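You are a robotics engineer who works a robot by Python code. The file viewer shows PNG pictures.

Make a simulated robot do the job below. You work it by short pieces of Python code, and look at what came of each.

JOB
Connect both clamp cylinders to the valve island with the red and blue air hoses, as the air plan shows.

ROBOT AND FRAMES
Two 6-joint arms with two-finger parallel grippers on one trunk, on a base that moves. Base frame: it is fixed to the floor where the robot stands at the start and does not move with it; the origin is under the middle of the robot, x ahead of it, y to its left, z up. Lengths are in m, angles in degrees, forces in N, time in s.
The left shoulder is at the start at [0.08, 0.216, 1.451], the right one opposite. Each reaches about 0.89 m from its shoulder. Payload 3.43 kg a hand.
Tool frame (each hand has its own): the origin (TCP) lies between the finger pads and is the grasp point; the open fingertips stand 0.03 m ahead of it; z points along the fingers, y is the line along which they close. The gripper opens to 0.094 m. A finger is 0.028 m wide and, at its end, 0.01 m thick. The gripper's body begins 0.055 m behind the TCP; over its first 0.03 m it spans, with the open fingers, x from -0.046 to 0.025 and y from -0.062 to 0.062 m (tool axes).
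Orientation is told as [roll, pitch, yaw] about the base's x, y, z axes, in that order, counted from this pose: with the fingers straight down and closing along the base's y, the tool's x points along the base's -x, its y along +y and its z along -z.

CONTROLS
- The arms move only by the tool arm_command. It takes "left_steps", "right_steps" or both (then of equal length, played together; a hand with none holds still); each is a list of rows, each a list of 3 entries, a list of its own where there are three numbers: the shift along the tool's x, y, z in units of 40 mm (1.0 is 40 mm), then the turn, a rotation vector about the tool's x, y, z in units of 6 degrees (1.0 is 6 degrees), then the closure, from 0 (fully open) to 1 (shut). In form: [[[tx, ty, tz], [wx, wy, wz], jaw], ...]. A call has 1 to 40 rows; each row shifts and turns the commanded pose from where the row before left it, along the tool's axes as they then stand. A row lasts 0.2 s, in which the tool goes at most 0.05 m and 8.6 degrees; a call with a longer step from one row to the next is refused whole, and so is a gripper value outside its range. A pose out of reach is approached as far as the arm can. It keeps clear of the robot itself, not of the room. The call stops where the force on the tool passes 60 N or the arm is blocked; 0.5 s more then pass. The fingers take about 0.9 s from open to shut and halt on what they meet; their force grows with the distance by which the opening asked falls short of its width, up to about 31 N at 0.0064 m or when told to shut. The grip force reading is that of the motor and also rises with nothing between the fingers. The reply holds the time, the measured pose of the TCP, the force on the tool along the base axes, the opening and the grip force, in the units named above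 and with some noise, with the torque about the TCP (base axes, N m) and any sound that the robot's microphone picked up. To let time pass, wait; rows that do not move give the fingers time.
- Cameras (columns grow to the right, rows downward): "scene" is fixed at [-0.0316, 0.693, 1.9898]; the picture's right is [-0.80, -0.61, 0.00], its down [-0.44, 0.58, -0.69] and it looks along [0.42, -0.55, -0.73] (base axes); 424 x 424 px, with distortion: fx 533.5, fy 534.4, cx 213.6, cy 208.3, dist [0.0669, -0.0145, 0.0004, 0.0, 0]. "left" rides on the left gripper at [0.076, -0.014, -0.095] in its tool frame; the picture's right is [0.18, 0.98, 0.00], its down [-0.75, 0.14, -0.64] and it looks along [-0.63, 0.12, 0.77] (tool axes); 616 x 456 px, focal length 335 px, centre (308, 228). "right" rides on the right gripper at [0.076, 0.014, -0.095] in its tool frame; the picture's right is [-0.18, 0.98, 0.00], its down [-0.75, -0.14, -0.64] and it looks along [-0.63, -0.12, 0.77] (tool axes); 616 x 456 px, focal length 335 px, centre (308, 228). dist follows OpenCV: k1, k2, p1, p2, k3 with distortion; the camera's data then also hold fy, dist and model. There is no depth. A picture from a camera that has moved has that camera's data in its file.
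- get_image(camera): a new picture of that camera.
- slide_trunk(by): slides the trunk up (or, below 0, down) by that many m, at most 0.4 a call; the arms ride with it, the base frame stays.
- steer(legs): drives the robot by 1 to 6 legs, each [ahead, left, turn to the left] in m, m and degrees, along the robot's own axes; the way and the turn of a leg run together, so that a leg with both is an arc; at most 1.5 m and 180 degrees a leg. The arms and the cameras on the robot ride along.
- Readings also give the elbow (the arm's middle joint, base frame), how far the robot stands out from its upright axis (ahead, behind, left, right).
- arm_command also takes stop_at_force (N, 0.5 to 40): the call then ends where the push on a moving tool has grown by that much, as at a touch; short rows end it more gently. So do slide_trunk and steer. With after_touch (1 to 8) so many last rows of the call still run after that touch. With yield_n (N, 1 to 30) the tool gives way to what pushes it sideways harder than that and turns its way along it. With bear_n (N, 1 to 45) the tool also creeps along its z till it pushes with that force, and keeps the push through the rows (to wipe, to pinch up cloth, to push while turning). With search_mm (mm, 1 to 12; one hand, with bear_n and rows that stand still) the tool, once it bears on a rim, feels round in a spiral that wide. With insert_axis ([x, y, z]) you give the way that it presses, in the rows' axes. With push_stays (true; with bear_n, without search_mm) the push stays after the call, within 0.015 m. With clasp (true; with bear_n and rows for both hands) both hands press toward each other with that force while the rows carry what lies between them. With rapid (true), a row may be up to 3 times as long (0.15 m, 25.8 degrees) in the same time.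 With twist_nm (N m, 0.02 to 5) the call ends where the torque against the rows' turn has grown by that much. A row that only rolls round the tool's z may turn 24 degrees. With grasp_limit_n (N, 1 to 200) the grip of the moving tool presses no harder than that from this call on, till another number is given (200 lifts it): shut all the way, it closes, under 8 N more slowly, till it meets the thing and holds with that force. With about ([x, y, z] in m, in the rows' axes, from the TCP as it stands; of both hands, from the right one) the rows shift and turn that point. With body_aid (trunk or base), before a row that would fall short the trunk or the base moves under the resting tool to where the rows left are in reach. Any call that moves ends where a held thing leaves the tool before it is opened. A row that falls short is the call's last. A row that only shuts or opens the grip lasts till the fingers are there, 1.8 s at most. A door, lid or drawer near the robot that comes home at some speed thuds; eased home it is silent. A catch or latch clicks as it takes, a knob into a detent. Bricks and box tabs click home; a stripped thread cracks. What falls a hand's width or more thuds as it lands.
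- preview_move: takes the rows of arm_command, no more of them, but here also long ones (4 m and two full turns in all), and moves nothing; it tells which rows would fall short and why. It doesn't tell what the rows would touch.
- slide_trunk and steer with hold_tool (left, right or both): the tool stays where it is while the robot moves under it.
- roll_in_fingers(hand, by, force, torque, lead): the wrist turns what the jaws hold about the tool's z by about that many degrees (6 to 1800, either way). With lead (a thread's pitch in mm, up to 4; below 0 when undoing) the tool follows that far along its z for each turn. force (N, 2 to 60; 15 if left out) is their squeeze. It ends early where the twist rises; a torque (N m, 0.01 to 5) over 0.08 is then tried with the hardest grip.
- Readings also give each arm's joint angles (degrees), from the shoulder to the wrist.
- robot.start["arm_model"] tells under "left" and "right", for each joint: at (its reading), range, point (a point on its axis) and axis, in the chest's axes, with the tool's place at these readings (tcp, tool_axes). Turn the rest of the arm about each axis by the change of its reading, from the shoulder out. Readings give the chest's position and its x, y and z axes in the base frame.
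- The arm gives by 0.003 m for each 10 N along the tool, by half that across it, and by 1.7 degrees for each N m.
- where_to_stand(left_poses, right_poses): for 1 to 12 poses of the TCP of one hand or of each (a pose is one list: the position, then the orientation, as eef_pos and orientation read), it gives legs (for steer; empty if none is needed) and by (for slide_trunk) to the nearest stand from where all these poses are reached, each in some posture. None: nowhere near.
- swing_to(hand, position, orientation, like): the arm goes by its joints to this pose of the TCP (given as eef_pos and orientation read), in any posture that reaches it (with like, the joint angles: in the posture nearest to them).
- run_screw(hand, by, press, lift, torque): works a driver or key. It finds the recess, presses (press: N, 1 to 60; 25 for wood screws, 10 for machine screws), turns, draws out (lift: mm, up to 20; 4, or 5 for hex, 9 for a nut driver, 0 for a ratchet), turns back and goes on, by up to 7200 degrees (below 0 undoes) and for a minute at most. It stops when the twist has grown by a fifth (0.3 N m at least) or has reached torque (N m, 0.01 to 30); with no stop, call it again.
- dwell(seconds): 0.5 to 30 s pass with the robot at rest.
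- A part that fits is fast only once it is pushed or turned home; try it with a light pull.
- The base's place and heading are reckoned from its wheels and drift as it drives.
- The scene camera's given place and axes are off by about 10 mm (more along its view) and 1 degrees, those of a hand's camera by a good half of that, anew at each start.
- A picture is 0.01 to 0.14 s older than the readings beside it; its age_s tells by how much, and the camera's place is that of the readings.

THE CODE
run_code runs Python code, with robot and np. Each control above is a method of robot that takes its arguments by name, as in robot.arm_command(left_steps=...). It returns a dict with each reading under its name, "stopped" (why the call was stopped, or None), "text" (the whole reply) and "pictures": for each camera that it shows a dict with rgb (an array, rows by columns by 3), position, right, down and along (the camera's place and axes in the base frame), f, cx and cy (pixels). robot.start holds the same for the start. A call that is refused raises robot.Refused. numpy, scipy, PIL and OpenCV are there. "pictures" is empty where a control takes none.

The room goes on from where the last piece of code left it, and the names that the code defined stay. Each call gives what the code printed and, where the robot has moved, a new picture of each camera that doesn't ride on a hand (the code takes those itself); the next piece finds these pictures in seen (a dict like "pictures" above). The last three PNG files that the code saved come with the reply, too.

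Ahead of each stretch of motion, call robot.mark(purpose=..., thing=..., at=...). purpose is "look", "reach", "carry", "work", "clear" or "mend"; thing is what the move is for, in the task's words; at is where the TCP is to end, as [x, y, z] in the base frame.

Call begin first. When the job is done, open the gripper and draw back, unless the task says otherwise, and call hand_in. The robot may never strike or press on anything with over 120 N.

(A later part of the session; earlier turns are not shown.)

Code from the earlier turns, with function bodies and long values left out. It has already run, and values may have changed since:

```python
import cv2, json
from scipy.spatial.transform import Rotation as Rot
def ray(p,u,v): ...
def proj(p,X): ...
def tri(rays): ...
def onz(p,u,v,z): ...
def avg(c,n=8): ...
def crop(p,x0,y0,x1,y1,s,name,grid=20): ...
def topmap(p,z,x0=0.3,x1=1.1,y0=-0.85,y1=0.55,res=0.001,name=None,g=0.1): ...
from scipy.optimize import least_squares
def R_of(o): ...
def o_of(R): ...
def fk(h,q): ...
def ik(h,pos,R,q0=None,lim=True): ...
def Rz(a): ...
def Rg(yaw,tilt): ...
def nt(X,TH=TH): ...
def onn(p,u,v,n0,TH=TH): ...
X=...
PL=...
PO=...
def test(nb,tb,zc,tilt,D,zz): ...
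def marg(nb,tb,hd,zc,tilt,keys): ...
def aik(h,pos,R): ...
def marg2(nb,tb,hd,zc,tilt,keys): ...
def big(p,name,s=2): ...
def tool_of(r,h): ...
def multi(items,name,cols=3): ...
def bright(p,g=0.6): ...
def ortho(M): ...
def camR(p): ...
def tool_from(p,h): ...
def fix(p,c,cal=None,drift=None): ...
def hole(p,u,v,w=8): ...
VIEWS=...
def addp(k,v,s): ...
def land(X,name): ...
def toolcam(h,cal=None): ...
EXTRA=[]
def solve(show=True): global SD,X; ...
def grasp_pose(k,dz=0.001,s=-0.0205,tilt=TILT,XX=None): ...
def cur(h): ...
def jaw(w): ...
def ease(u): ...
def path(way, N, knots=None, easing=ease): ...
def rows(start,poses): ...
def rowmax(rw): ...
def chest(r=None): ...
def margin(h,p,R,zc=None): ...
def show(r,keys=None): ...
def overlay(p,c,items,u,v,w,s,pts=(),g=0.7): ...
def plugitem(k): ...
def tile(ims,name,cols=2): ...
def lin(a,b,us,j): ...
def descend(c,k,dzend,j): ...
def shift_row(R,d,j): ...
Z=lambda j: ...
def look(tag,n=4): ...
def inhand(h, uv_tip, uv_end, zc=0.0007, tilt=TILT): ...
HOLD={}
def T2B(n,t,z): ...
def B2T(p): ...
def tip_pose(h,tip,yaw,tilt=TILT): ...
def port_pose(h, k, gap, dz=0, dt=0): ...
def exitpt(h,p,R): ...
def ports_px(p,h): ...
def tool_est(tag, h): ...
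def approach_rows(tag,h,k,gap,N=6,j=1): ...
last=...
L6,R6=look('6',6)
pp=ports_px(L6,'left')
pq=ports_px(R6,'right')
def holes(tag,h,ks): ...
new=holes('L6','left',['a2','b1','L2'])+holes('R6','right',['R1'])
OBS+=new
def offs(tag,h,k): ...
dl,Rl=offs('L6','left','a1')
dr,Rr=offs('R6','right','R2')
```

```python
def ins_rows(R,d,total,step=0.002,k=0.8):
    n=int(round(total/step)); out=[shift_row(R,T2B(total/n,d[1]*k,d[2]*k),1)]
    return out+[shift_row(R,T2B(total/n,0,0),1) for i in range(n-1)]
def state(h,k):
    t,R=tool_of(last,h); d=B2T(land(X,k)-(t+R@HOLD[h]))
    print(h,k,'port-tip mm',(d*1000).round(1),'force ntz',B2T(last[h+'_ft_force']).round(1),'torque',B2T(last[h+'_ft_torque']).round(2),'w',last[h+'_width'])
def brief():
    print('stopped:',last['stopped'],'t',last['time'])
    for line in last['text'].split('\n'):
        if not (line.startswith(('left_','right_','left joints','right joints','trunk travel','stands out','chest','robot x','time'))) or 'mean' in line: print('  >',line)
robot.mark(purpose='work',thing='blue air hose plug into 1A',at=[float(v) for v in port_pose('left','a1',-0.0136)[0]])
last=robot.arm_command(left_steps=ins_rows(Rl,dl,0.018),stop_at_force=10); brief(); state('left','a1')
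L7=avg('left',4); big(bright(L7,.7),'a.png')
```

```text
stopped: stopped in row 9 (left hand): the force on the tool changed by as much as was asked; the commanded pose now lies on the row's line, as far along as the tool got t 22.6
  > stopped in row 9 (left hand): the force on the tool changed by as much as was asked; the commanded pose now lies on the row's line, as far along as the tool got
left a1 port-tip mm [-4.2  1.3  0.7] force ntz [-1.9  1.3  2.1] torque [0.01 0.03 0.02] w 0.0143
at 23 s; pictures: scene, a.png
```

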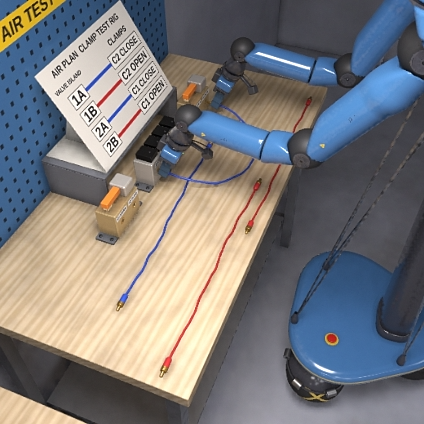

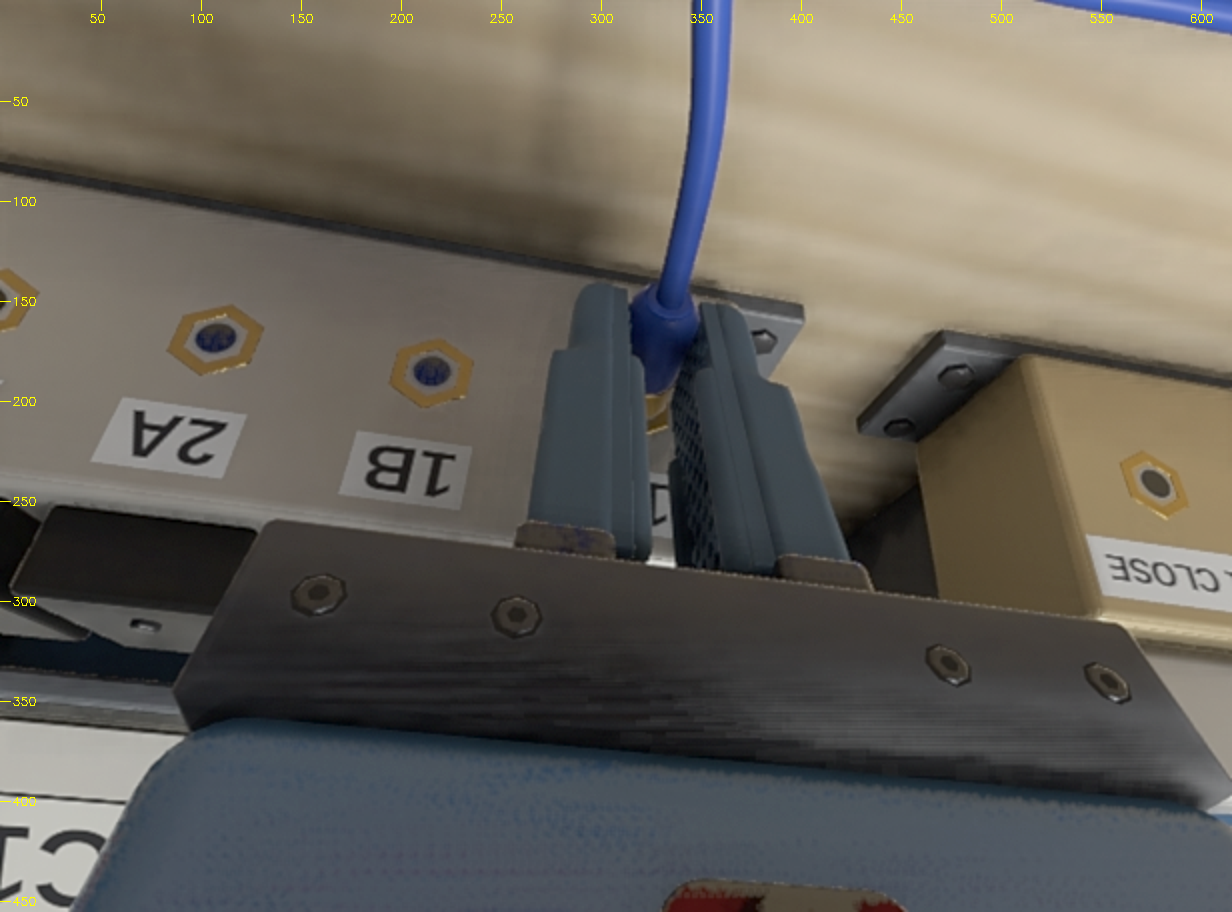

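```python
t,R=tool_of(last,'left')
last=robot.arm_command(left_steps=ins_rows(R,np.array([0,0.0003,0.0005]),0.012,step=0.0015),stop_at_force=30); brief(); state('left','a1')
L8=avg('left',4); S=avg('scene',6)
tile([overlay(L7,'left',[],300,190,110,3,g=.55),overlay(L8,'left',[],300,190,110,3,g=.55),crop(S,140,135,200,195,11,None)],'a.png')
```

```text
stopped: None t 24.4
  > heard: snap
left a1 port-tip mm [-9.8  1.1 -0.7] force ntz [-18.2  -0.6   3.4] torque [-0.02  0.35 -0.04] w 0.0143
at 24 s; pictures: scene, a.png
```

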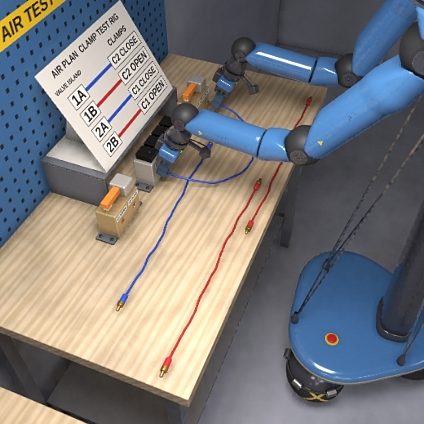

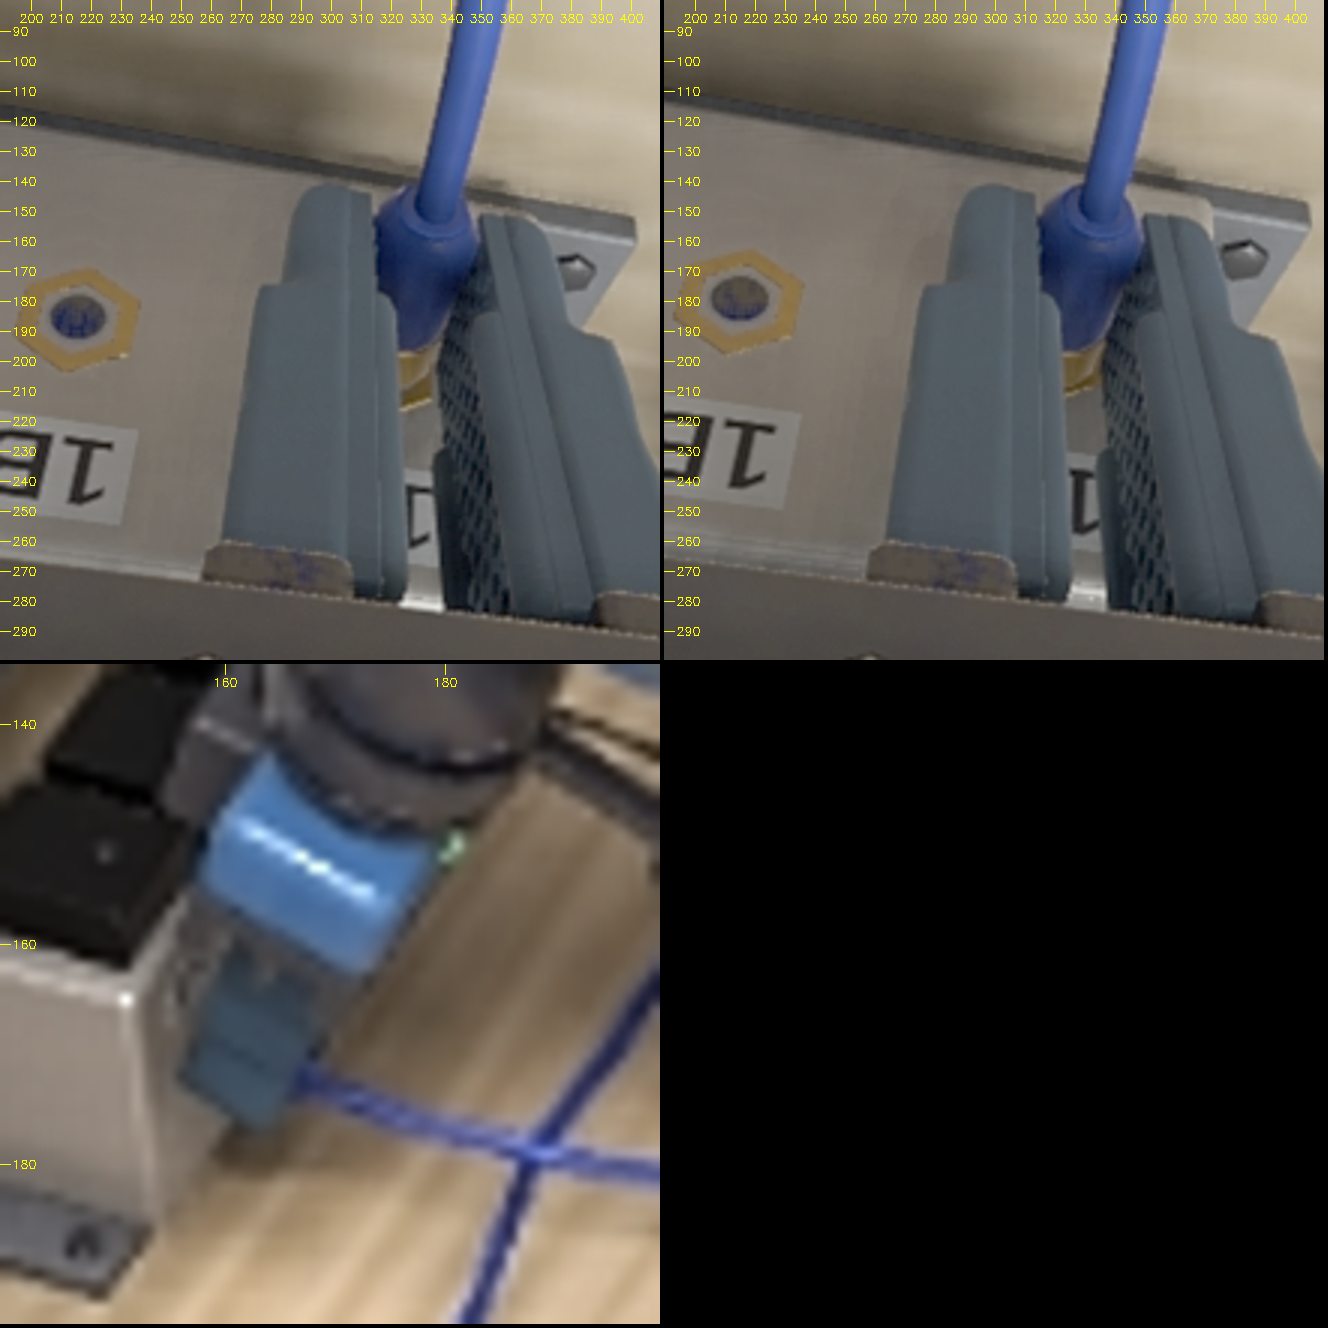

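```python
def pull_rows(h,total,n=5):
    t,R=tool_of(last,h); return [shift_row(R,T2B(-total/n,0,0),1) for i in range(n)]+[Z(1),Z(1)]
last=robot.arm_command(left_steps=pull_rows('left',0.009,4)); brief(); state('left','a1')
L9=avg('left',4)
tile([overlay(L8,'left',[],300,190,110,3,g=.55),overlay(L9,'left',[],300,190,110,3,g=.55)],'a.png')
```

```text
stopped: None t 25.7
  > left_mean force: [-0.76, -0.07, 0.45]
  > right_mean force: [0.07, 0.28, -0.28]
left a1 port-tip mm [-9.9  1.2 -0.8] force ntz [ 0.1  0.6 -0.4] torque [-0.02  0.04  0.02] w 0.0143
at 26 s; pictures: scene, a.png
```

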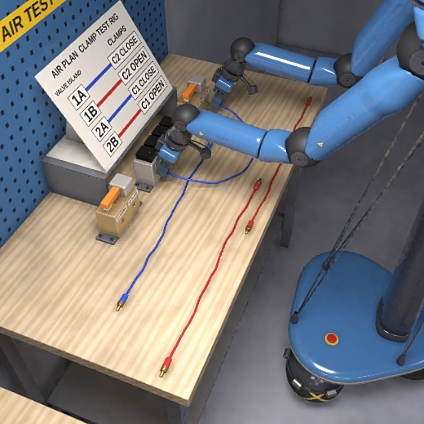

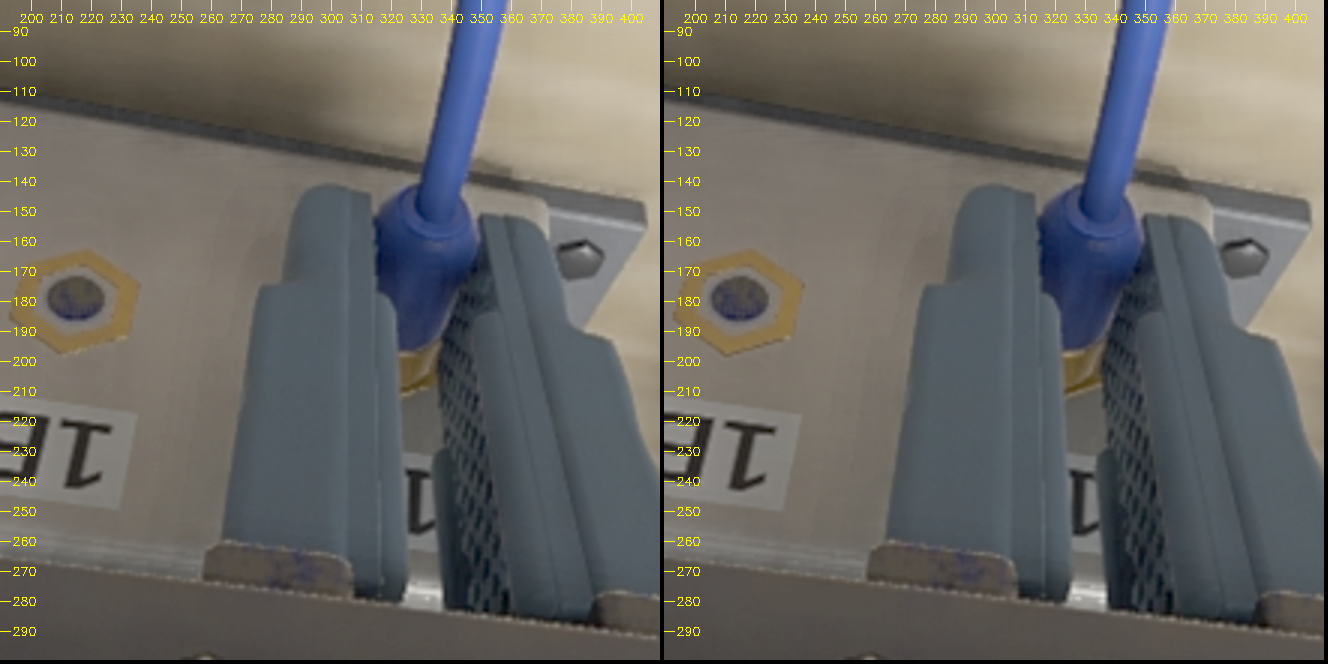

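```python
last=robot.arm_command(left_steps=pull_rows('left',0.004,2)); brief(); state('left','a1')
L10=avg('left',4)
tile([overlay(L9,'left',[],300,190,110,3,g=.55),overlay(L10,'left',[],300,190,110,3,g=.55)],'a.png')
```

```text
stopped: None t 26.6
  > left_mean force: [4.79, 1.74, -0.09]
  > right_mean force: [0.15, 0.12, -0.42]
left a1 port-tip mm [-9.   1.5 -1.8] force ntz [ 5.1 -0.8  0. ] torque [ 0.01 -0.14  0.02] w 0.0143
at 27 s; pictures: scene, a.png
```

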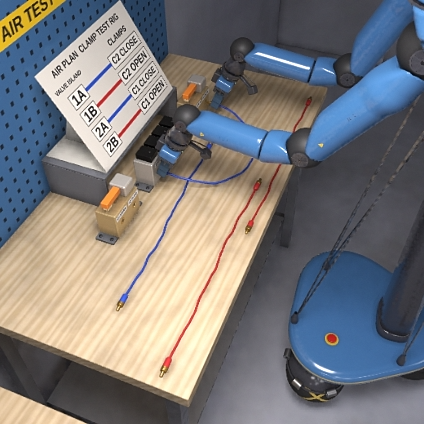

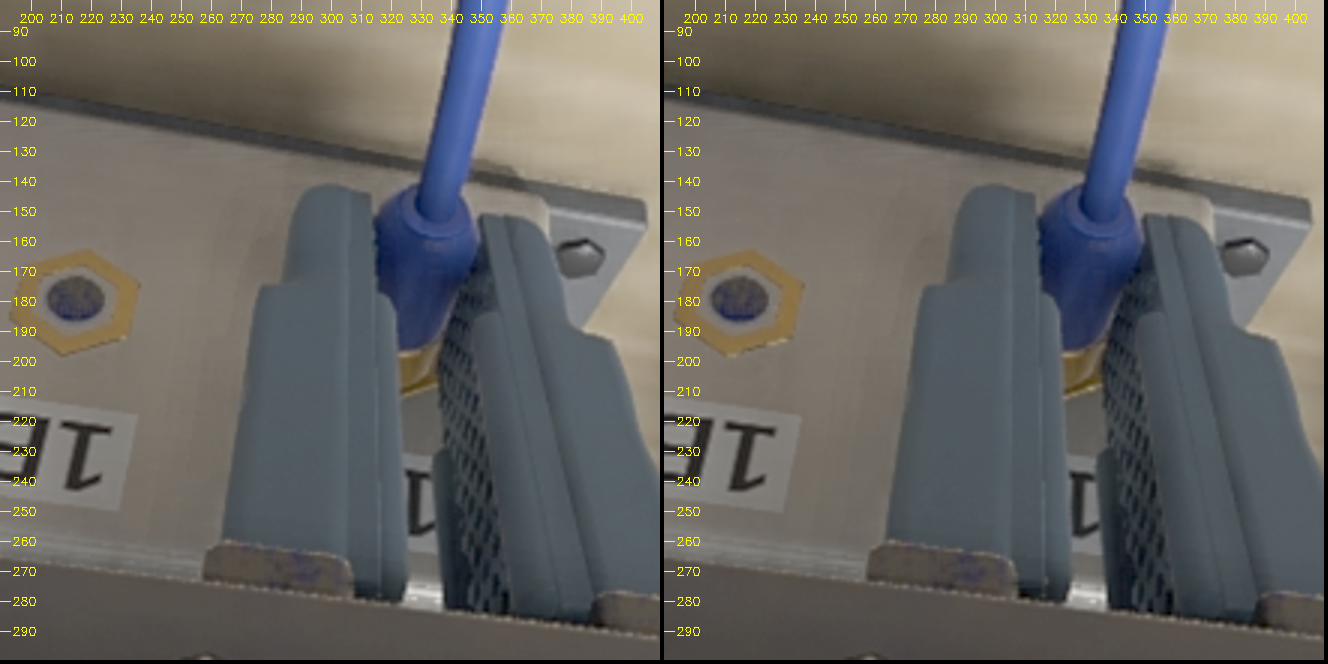

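```python
robot.mark(purpose='work',thing='blue air hose plug into C2 CLOSE',at=[float(v) for v in port_pose('right','R2',-0.0136)[0]])
last=robot.arm_command(right_steps=ins_rows(Rr,dr,dr[0]+0.003,step=0.0026),stop_at_force=7); brief(); state('right','R2')
if last['stopped'] is None:
    t,R=tool_of(last,'right')
    last=robot.arm_command(right_steps=ins_rows(R,np.zeros(3),0.016,step=0.002),stop_at_force=30); brief(); state('right','R2')
R7=avg('right',4)
tile([overlay(R6,'right',[],340,210,110,3,g=.55),overlay(R7,'right',[],340,210,110,3,g=.55)],'a.png')
```

```text
stopped: None t 27.8
right R2 port-tip mm [-1.8  1.3  1.2] force ntz [-4.1 -0.5  2.6] torque [ 0.    0.   -0.03] w 0.0144
stopped: None t 29.8
  > heard: snap
right R2 port-tip mm [-10.4   0.1   0.9] force ntz [-19.5  -2.    6. ] torque [-0.03  0.33 -0.07] w 0.0144
at 30 s; pictures: scene, a.png
```

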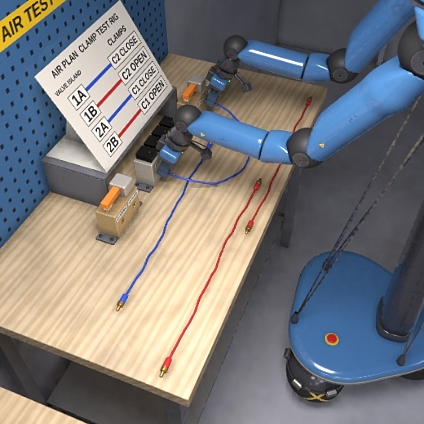

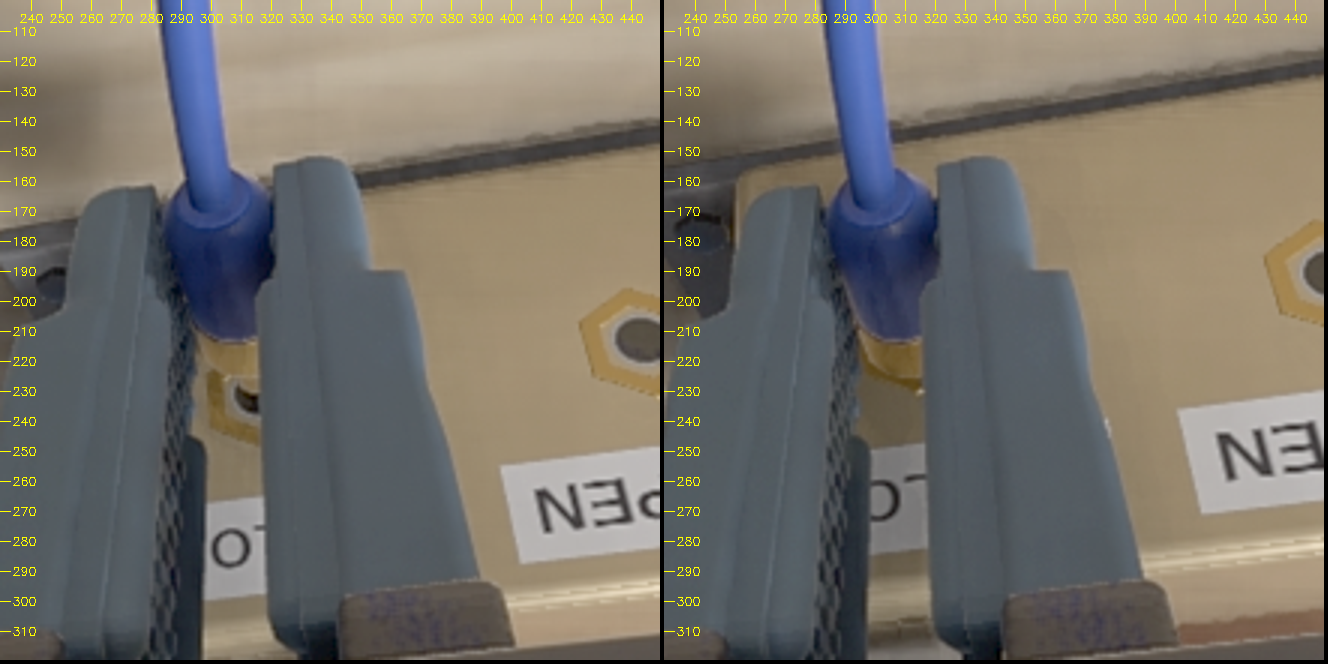

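```python
last=robot.arm_command(left_steps=pull_rows('left',0.002,4),right_steps=pull_rows('right',0.0155,4)); brief(); state('left','a1'); state('right','R2')
L11=avg('left',3);R8=avg('right',3)
tile([overlay(L11,'left',[],300,190,110,3,g=.55),overlay(R8,'right',[],340,210,110,3,g=.55)],'a.png')
```

```text
stopped: None t 31.1
  > left_mean force: [3.16, 0.29, 2.23]
  > right_mean force: [9.99, 2.63, -1.83]
left a1 port-tip mm [-7.1  1.  -2.1] force ntz [ 3.4 -1.4  1.8] torque [-0.02 -0.16 -0.02] w 0.0143
right R2 port-tip mm [-8.9  1.5  0.4] force ntz [ 9.7 -0.9 -2.4] torque [ 0.03 -0.13 -0.03] w 0.0144
at 31 s; pictures: scene, a.png
```

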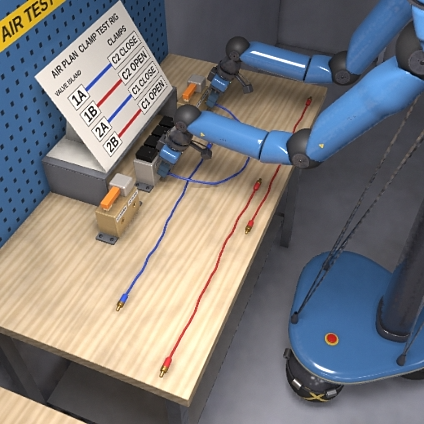

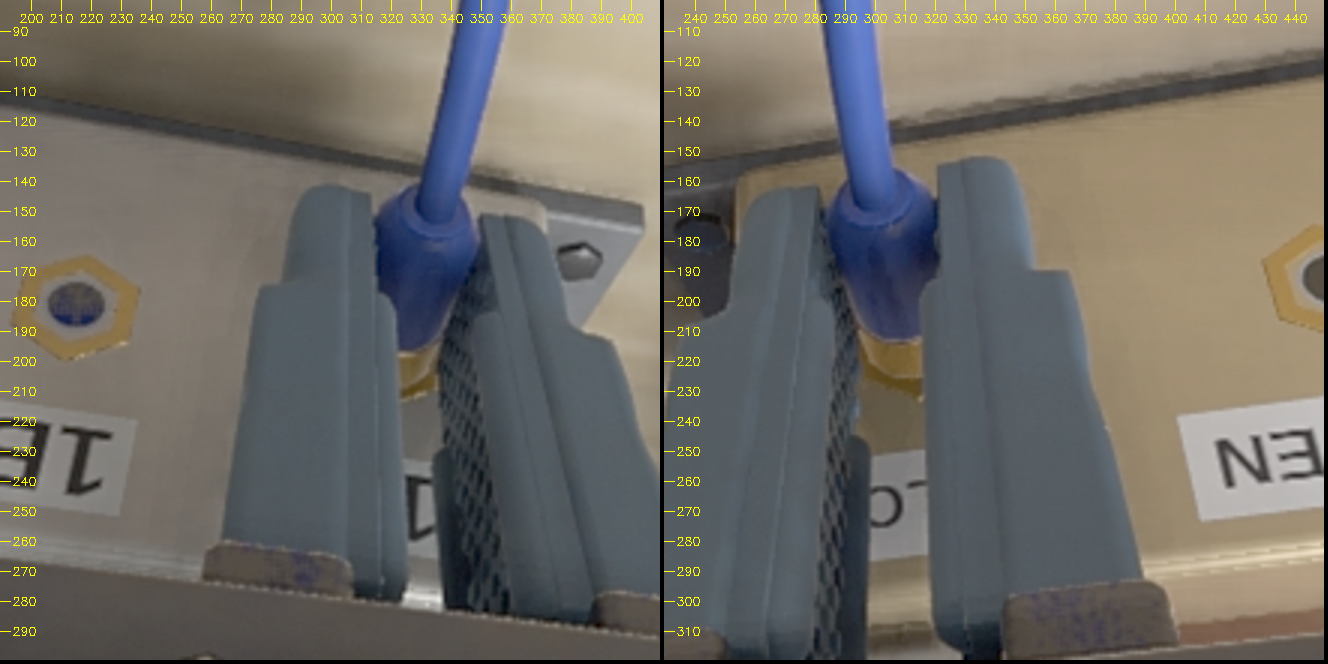

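```python
def hole_near(p,h,k,w=15,guess=None):
    g=proj(fix(p,h),land(X,k))[0] if guess is None else guess
    gg=cv2.GaussianBlur(p['rgb'].astype(float).mean(2),(0,0),3); x,y=int(round(g[0])),int(round(g[1]))
    sub=gg[y-5:y+6,x-5:x+6]; iy,ix=np.unravel_index(sub.argmin(),sub.shape)
    return hole(p,min(max(x-5+ix,w),615-w),y-5+iy,w=w)[0]
def relpose(p,h,ks,k0):
    uvs=[hole_near(p,h,k) for k in ks]; c=toolcam(h); t0,R0_=tool_from(p,h)
    def f(x):
        R=Rot.from_rotvec(x[3:]).as_matrix()@R0_; t=t0+x[:3]
        return np.r_[np.concatenate([(proj(c,R.T@(land(X,k)-t))[0]-uv)/.25 for k,uv in zip(ks,uvs)]),x[:3]/.001,x[3:]/.002]
    x=least_squares(f,np.zeros(6)).x; R=Rot.from_rotvec(x[3:]).as_matrix()@R0_; t=t0+x[:3]
    return B2T(land(X,k0)-(t+R@HOLD[h])),t,R,uvs
for nme,p in [('L6',L6),('L7',L7),('L8',L8),('L9',L9),('L10',L10),('L11',L11)]:
    d,t,R,uvs=relpose(p,'left',['a2','b1','L2'],'a1'); print(nme,(d*1000).round(1),o_of(R).round(2),uvs)
for nme,p in [('R6',R6),('R7',R7),('R8',R8)]:
    d,t,R,uvs=relpose(p,'right',['R1'],'R2'); print(nme,(d*1000).round(1),o_of(R).round(2),uvs)
tile([overlay(p,'left',[],326,200,22,10,g=.55) for p in (L7,L8,L9,L10,L11)],'a.png',3)
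```

```text
L6 [ 6.9 -0.2 -0.9] [ -0.18 -21.91  16.48] [(115.07, 183.06), (216.27, 198.15), (558.44, 249.7)]
L7 [-5.2  0.3 -0.7] [ -0.15 -21.83  16.46] [(107.42, 168.7), (215.41, 185.45), (577.33, 241.32)]
L8 [-10.5   0.4  -0.6] [ -0.13 -20.95  16.42] [(103.69, 161.87), (214.67, 179.28), (585.88, 237.06)]
L9 [-10.4   0.4  -0.7] [ -0.14 -21.8   16.44] [(103.55, 162.01), (214.61, 179.42), (585.7, 237.29)]
L10 [-10.3   0.3  -0.7] [ -0.17 -22.16  16.46] [(103.57, 162.1), (214.59, 179.59), (585.55, 237.58)]
L11 [-8.7  0.3 -0.8] [ -0.2  -22.2   16.42] [(104.89, 164.05), (214.88, 181.32), (583.17, 238.75)]
R6 [ 7.2 -0.5  0.8] [  0.29 -21.95  16.66] [(443.87, 212.95)]
R7 [-10.3   0.5  -0.3] [  0.33 -21.06  16.52] [(453.11, 190.82)]
R8 [-9.9  0.3  0.1] [  0.38 -22.59  16.57] [(452.67, 192.66)]
at 31 s; pictures: a.png
```

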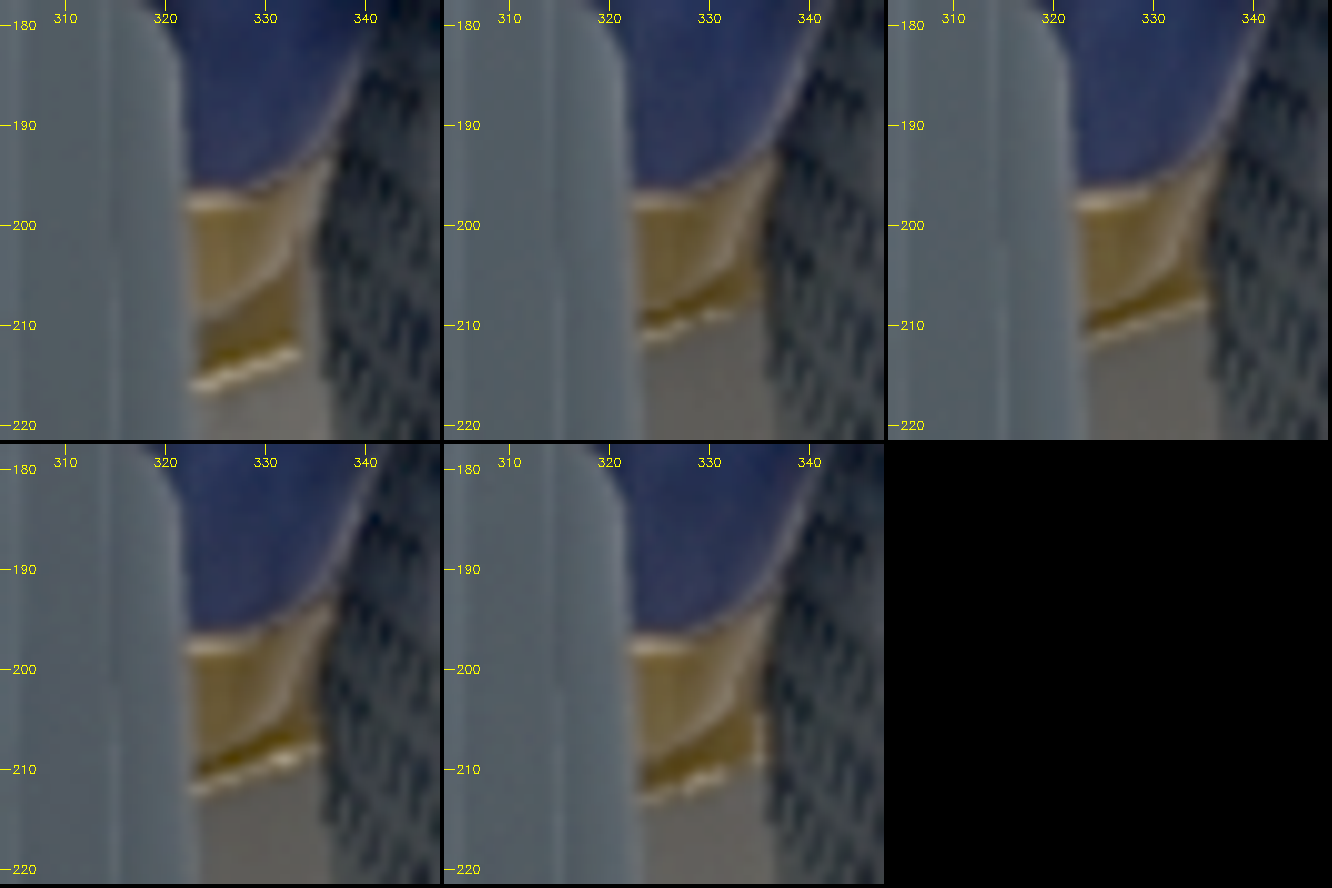

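```python
robot.mark(purpose='mend',thing='blue air hose plug at 1A',at=[float(v) for v in port_pose('left','a1',0.003)[0]])
tl,Rl=tool_of(last,'left'); tr,Rr=tool_of(last,'right')
rl=[shift_row(Rl,T2B(-0.0135/5,0,0),1) for i in range(5)]
rr=[shift_row(Rr,T2B(0.0025,0,0),1) for i in range(2)]+[Z(1)]*3
last=robot.arm_command(left_steps=rl,right_steps=rr); brief(); state('left','a1'); state('right','R2')
L12=avg('left',4)
d,t,R,uvs=relpose(L12,'left',['a2','b1','L2'],'a1'); print((d*1000).round(1),o_of(R).round(2))
tile([overlay(L6,'left',[],322,190,56,6,g=.5),overlay(L12,'left',[],322,190,56,6,g=.5)],'a.png')
```

```text
stopped: None t 33.0
  > heard: pop
left a1 port-tip mm [ 9.3  0.3 -0.1] force ntz [-0.3  0.5  0.4] torque [0.02 0.02 0.04] w 0.0143
right R2 port-tip mm [-8.6  1.5  0.4] force ntz [ 1.6  0.2 -0.7] torque [ 0.01 -0.01 -0.01] w 0.0144
[ 8.3  0.1 -0.3] [ -0.18 -21.84  16.48]
at 33 s; pictures: scene, a.png
```

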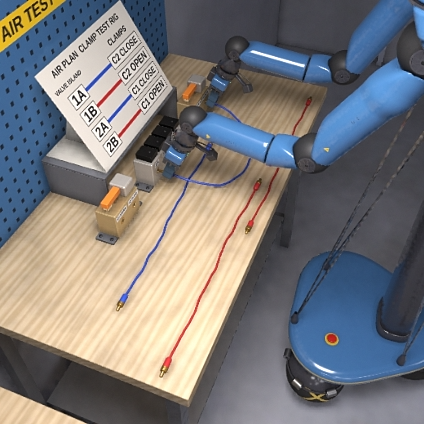

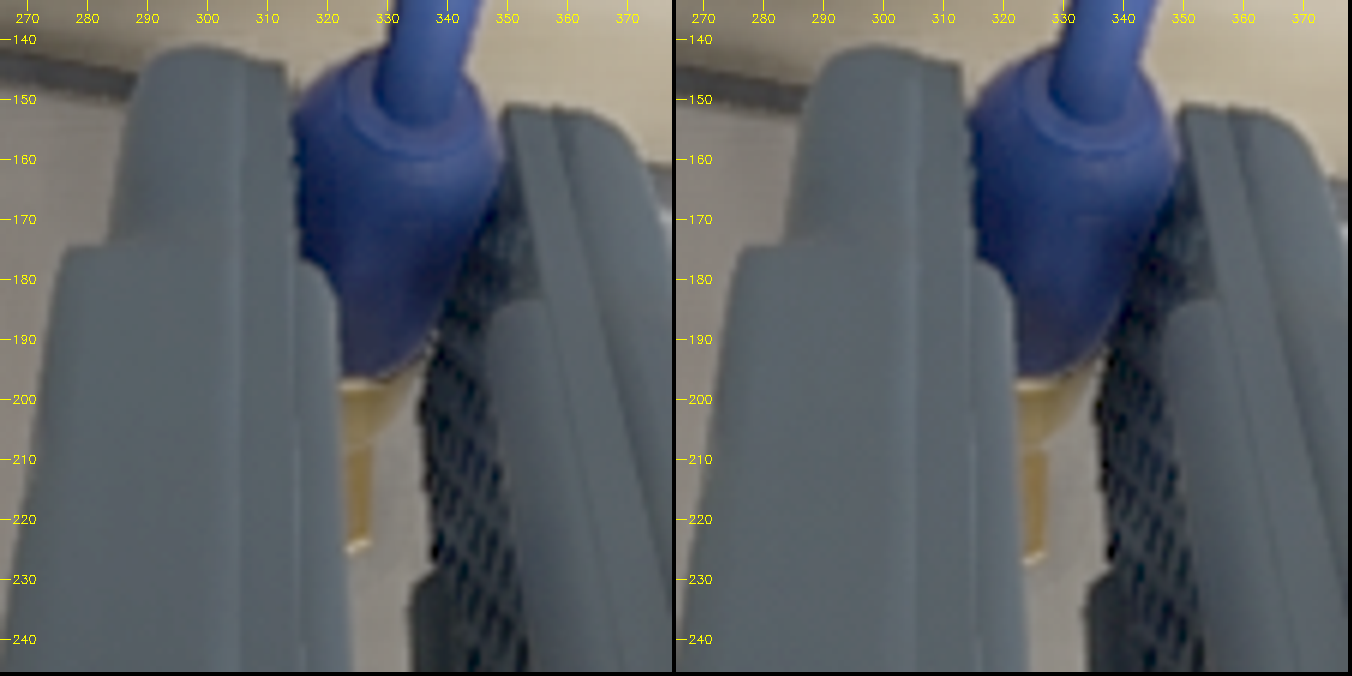

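```python
robot.mark(purpose='work',thing='blue air hose plug into 1A',at=[float(v) for v in port_pose('left','a1',-0.0136)[0]])
rl=ins_rows(R,np.array([0,-0.0002,0.0004]),0.012,step=0.004)+ins_rows(R,np.zeros(3),0.018,step=0.002)
last=robot.arm_command(left_steps=rl,stop_at_force=32); brief(); state('left','a1')
L13=avg('left',4); d,t,R,uvs=relpose(L13,'left',['a2','b1','L2'],'a1'); print((d*1000).round(1),o_of(R).round(2))
```

```text
stopped: None t 35.6
  > heard: snap
left a1 port-tip mm [-9.7  1.  -1. ] force ntz [-21.9  -1.    3.9] torque [ 0.03  0.39 -0.04] w 0.0143
[-10.5   0.4  -0.5] [ -0.06 -20.47  16.44]
at 36 s; pictures: scene
```

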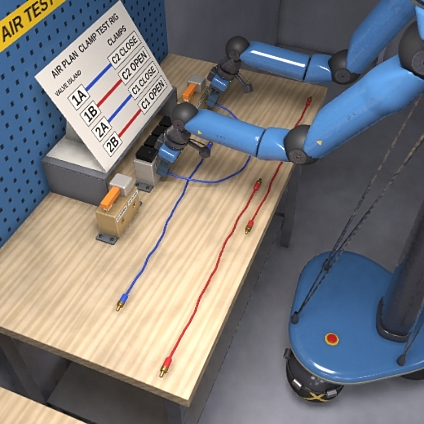

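```python
last=robot.arm_command(left_steps=pull_rows('left',0.018,5)); brief(); state('left','a1')
L14=avg('left',4); d,t,R,uvs=relpose(L14,'left',['a2','b1','L2'],'a1'); print((d*1000).round(1),o_of(R).round(2))
```

```text
stopped: None t 37.1
  > left_mean force: [9.79, 2.26, -3.85]
  > right_mean force: [-2.28, 0.11, 2.0]
left a1 port-tip mm [-7.6  0.7 -0.8] force ntz [ 9.7 -0.6 -4.1] torque [ 0.02 -0.12 -0.02] w 0.0143
[-8.3  0.3 -0.8] [ -0.22 -22.32  16.41]
at 37 s; pictures: scene
```

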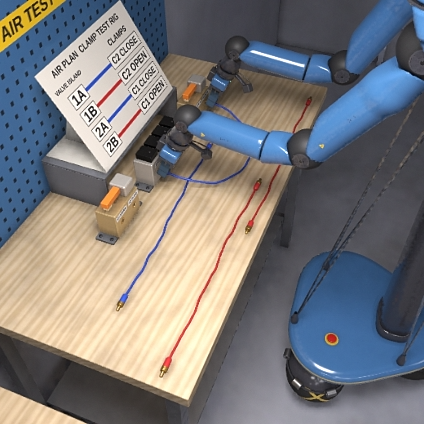

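```python
tl,Rl=tool_of(last,'left')
last=robot.arm_command(left_steps=[shift_row(Rl,T2B(0.0115/4,0,-0.0001),1) for i in range(4)]); brief(); state('left','a1')
L15=avg('left',4); d,t,R,uvs=relpose(L15,'left',['a2','b1','L2'],'a1'); print((d*1000).round(1),o_of(R).round(2))
print(last['chest position'])
for zc in [1.35,1.36,1.37,1.38,1.39]:
    print(zc,{k:(margin(PL[k][0],*grasp_pose(k),zc),margin(PL[k][0],grasp_pose(k)[0]+[0,0,.04],grasp_pose(k)[1],zc)[1]) for k in ['BAl','BAr']})
S=avg('scene',8); topmap(fix(S,'scene'),0.864,name='a.png');
```

```text
stopped: None t 38.3
left a1 port-tip mm [-9.4  0.7 -2. ] force ntz [-10.    0.7   3. ] torque [ 0.    0.15 -0.01] w 0.0143
[-9.4  0.3 -0.8] [ -0.12 -21.32  16.48]
[0.2159, -0.4804, 1.4509]
1.35 {'BAl': ((0.029, 80.5), 87.6), 'BAr': ((0.052, 105.0), 111.5)}
1.36 {'BAl': ((0.025, 78.4), 85.9), 'BAr': ((0.048, 103.3), 109.9)}
1.37 {'BAl': ((0.021, 76.3), 84.2), 'BAr': ((0.044, 101.5), 108.3)}
1.38 {'BAl': ((0.016, 74.0), 82.4), 'BAr': ((0.039, 99.6), 106.7)}
1.39 {'BAl': ((0.012, 71.4), 80.5), 'BAr': ((0.034, 97.7), 105.0)}
at 38 s; pictures: scene, a.png
```

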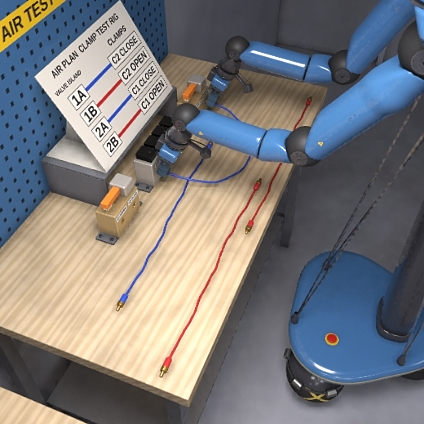

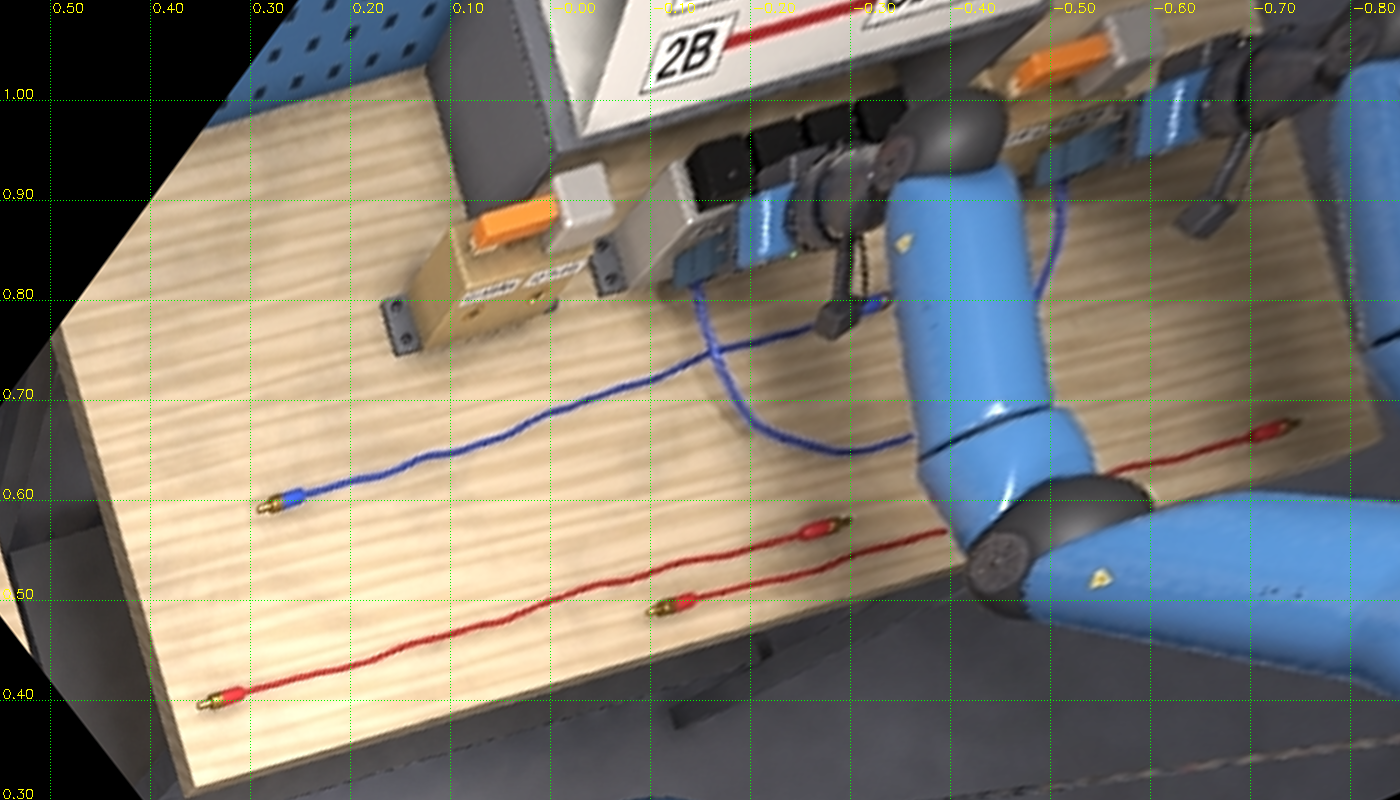

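```python
tile([overlay(p,'left',[],328,180,44,5,g=.5) for p in (L8,L9,L11,L13,L14,L15)],'a.png',3)
```

```text
at 38 s; pictures: a.png
```

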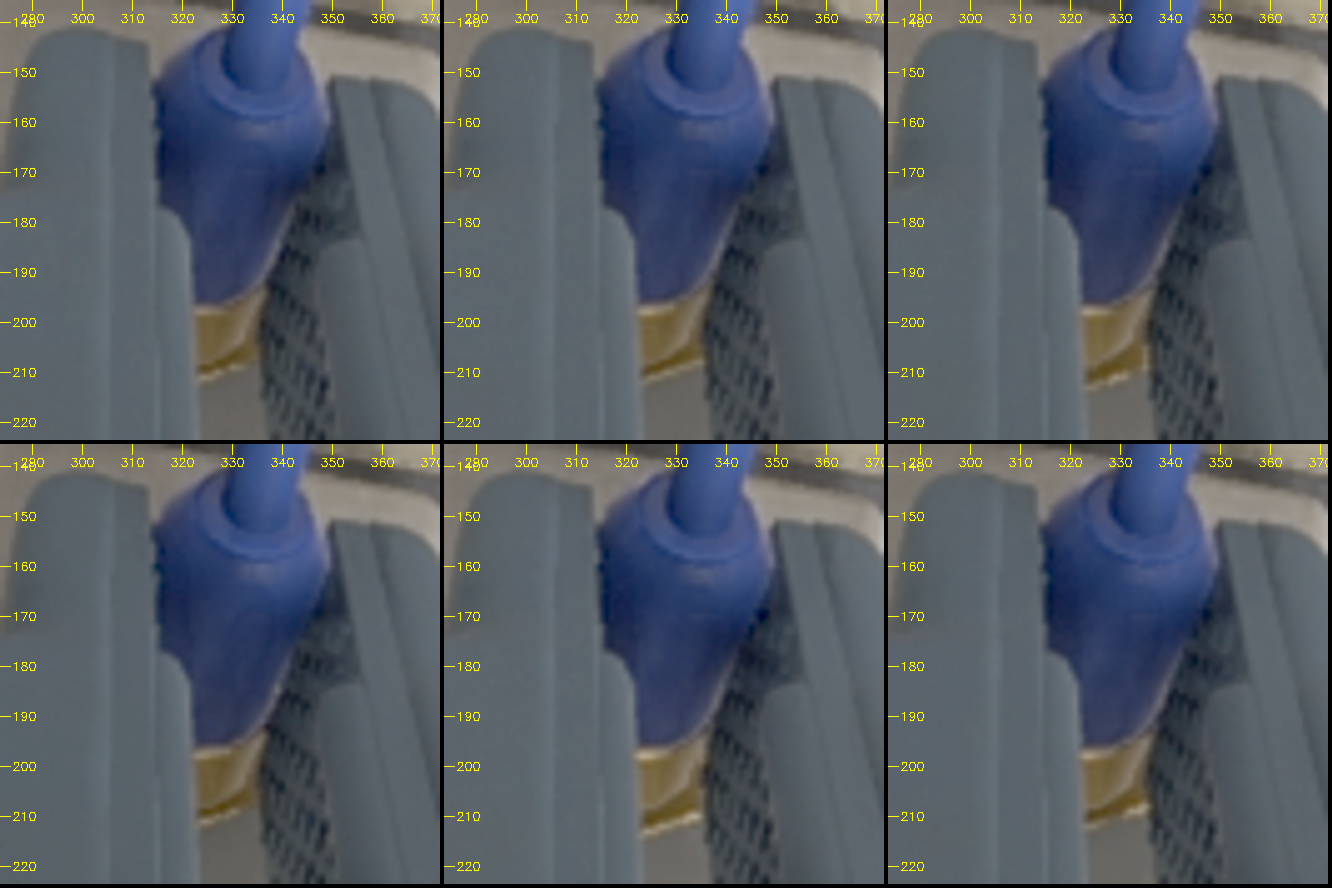

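```python
tl,Rl=tool_of(last,'left')
last=robot.arm_command(left_steps=[shift_row(Rl,T2B(0.0045/3,0,0),1) for i in range(3)]); brief(); state('left','a1'); state('right','R2')
L16=avg('left',4); d,t,R,uvs=relpose(L16,'left',['a2','b1','L2'],'a1'); print((d*1000).round(1),o_of(R).round(2))
R16=avg('right',4); d,t,R,uvs=relpose(R16,'right',['R1'],'R2'); print((d*1000).round(1),o_of(R).round(2),uvs)
tile([overlay(p,'right',[],305,205,34,6,g=.5) for p in (R7,R8,R16)],'a.png',3)
```

```text
stopped: None t 39.1
left a1 port-tip mm [-11.    1.8  -1.9] force ntz [-19.6   1.2   4.7] torque [-0.03  0.3  -0.01] w 0.0143
right R2 port-tip mm [-8.3  1.6 -0. ] force ntz [ 7.1 -0.  -4.6] torque [ 0.05 -0.05  0.01] w 0.0144
[-10.5   0.4  -0.6] [ -0.1  -20.94  16.44]
[-9.2  0.4 -0.6] [  0.24 -22.27  16.66] [(452.32, 192.51)]
at 39 s; pictures: scene, a.png
```

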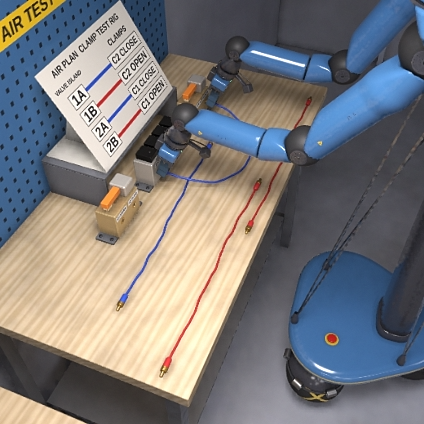

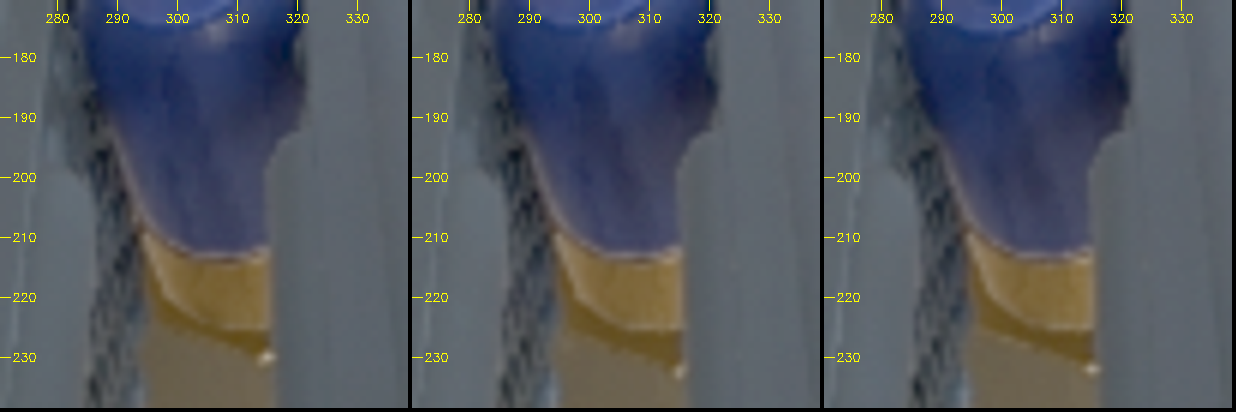

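```python
tl,Rl=tool_of(last,'left'); tr,Rr=tool_of(last,'right')
JR=jaw(0.034)
rl=[shift_row(Rl,T2B(-0.004,0,0),1)]*2+[Z(JR)]*3+[shift_row(Rl,T2B(-0.002,0,0.002),JR),shift_row(Rl,T2B(-0.003,0,0.004),JR),shift_row(Rl,T2B(-0.004,0,0.006),JR),shift_row(Rl,T2B(-0.004,0,0.007),JR)]
rr=[Z(1)]*5+[shift_row(Rr,T2B(0.0026,0,0),1)]*4
robot.mark(purpose='work',thing='blue air hose plug into C2 CLOSE',at=[float(v) for v in port_pose('right','R2',-0.0136)[0]])
last=robot.arm_command(left_steps=rl,right_steps=rr); brief(); state('left','a1'); state('right','R2')
L17=avg('left',4);R17=avg('right',4); d,t,R,uvs=relpose(R17,'right',['R1'],'R2'); print((d*1000).round(1),o_of(R).round(2),uvs)
tile([overlay(L17,'left',[],310,190,110,3,g=.55),overlay(R17,'right',[],305,205,34,6,g=.5)],'a.png')
```

```text
stopped: None t 42.6
left a1 port-tip mm [  3.2   0.7 -21. ] force ntz [ 0.9 -0.3  0.7] torque [0.   0.   0.01] w 0.0342
right R2 port-tip mm [-11.2   1.    1.2] force ntz [-16.   -1.1   4.6] torque [-0.05  0.23 -0.09] w 0.0144
[-10.8   0.4  -0.3] [  0.32 -21.26  16.54] [(453.23, 190.47)]
at 43 s; pictures: scene, a.png
```

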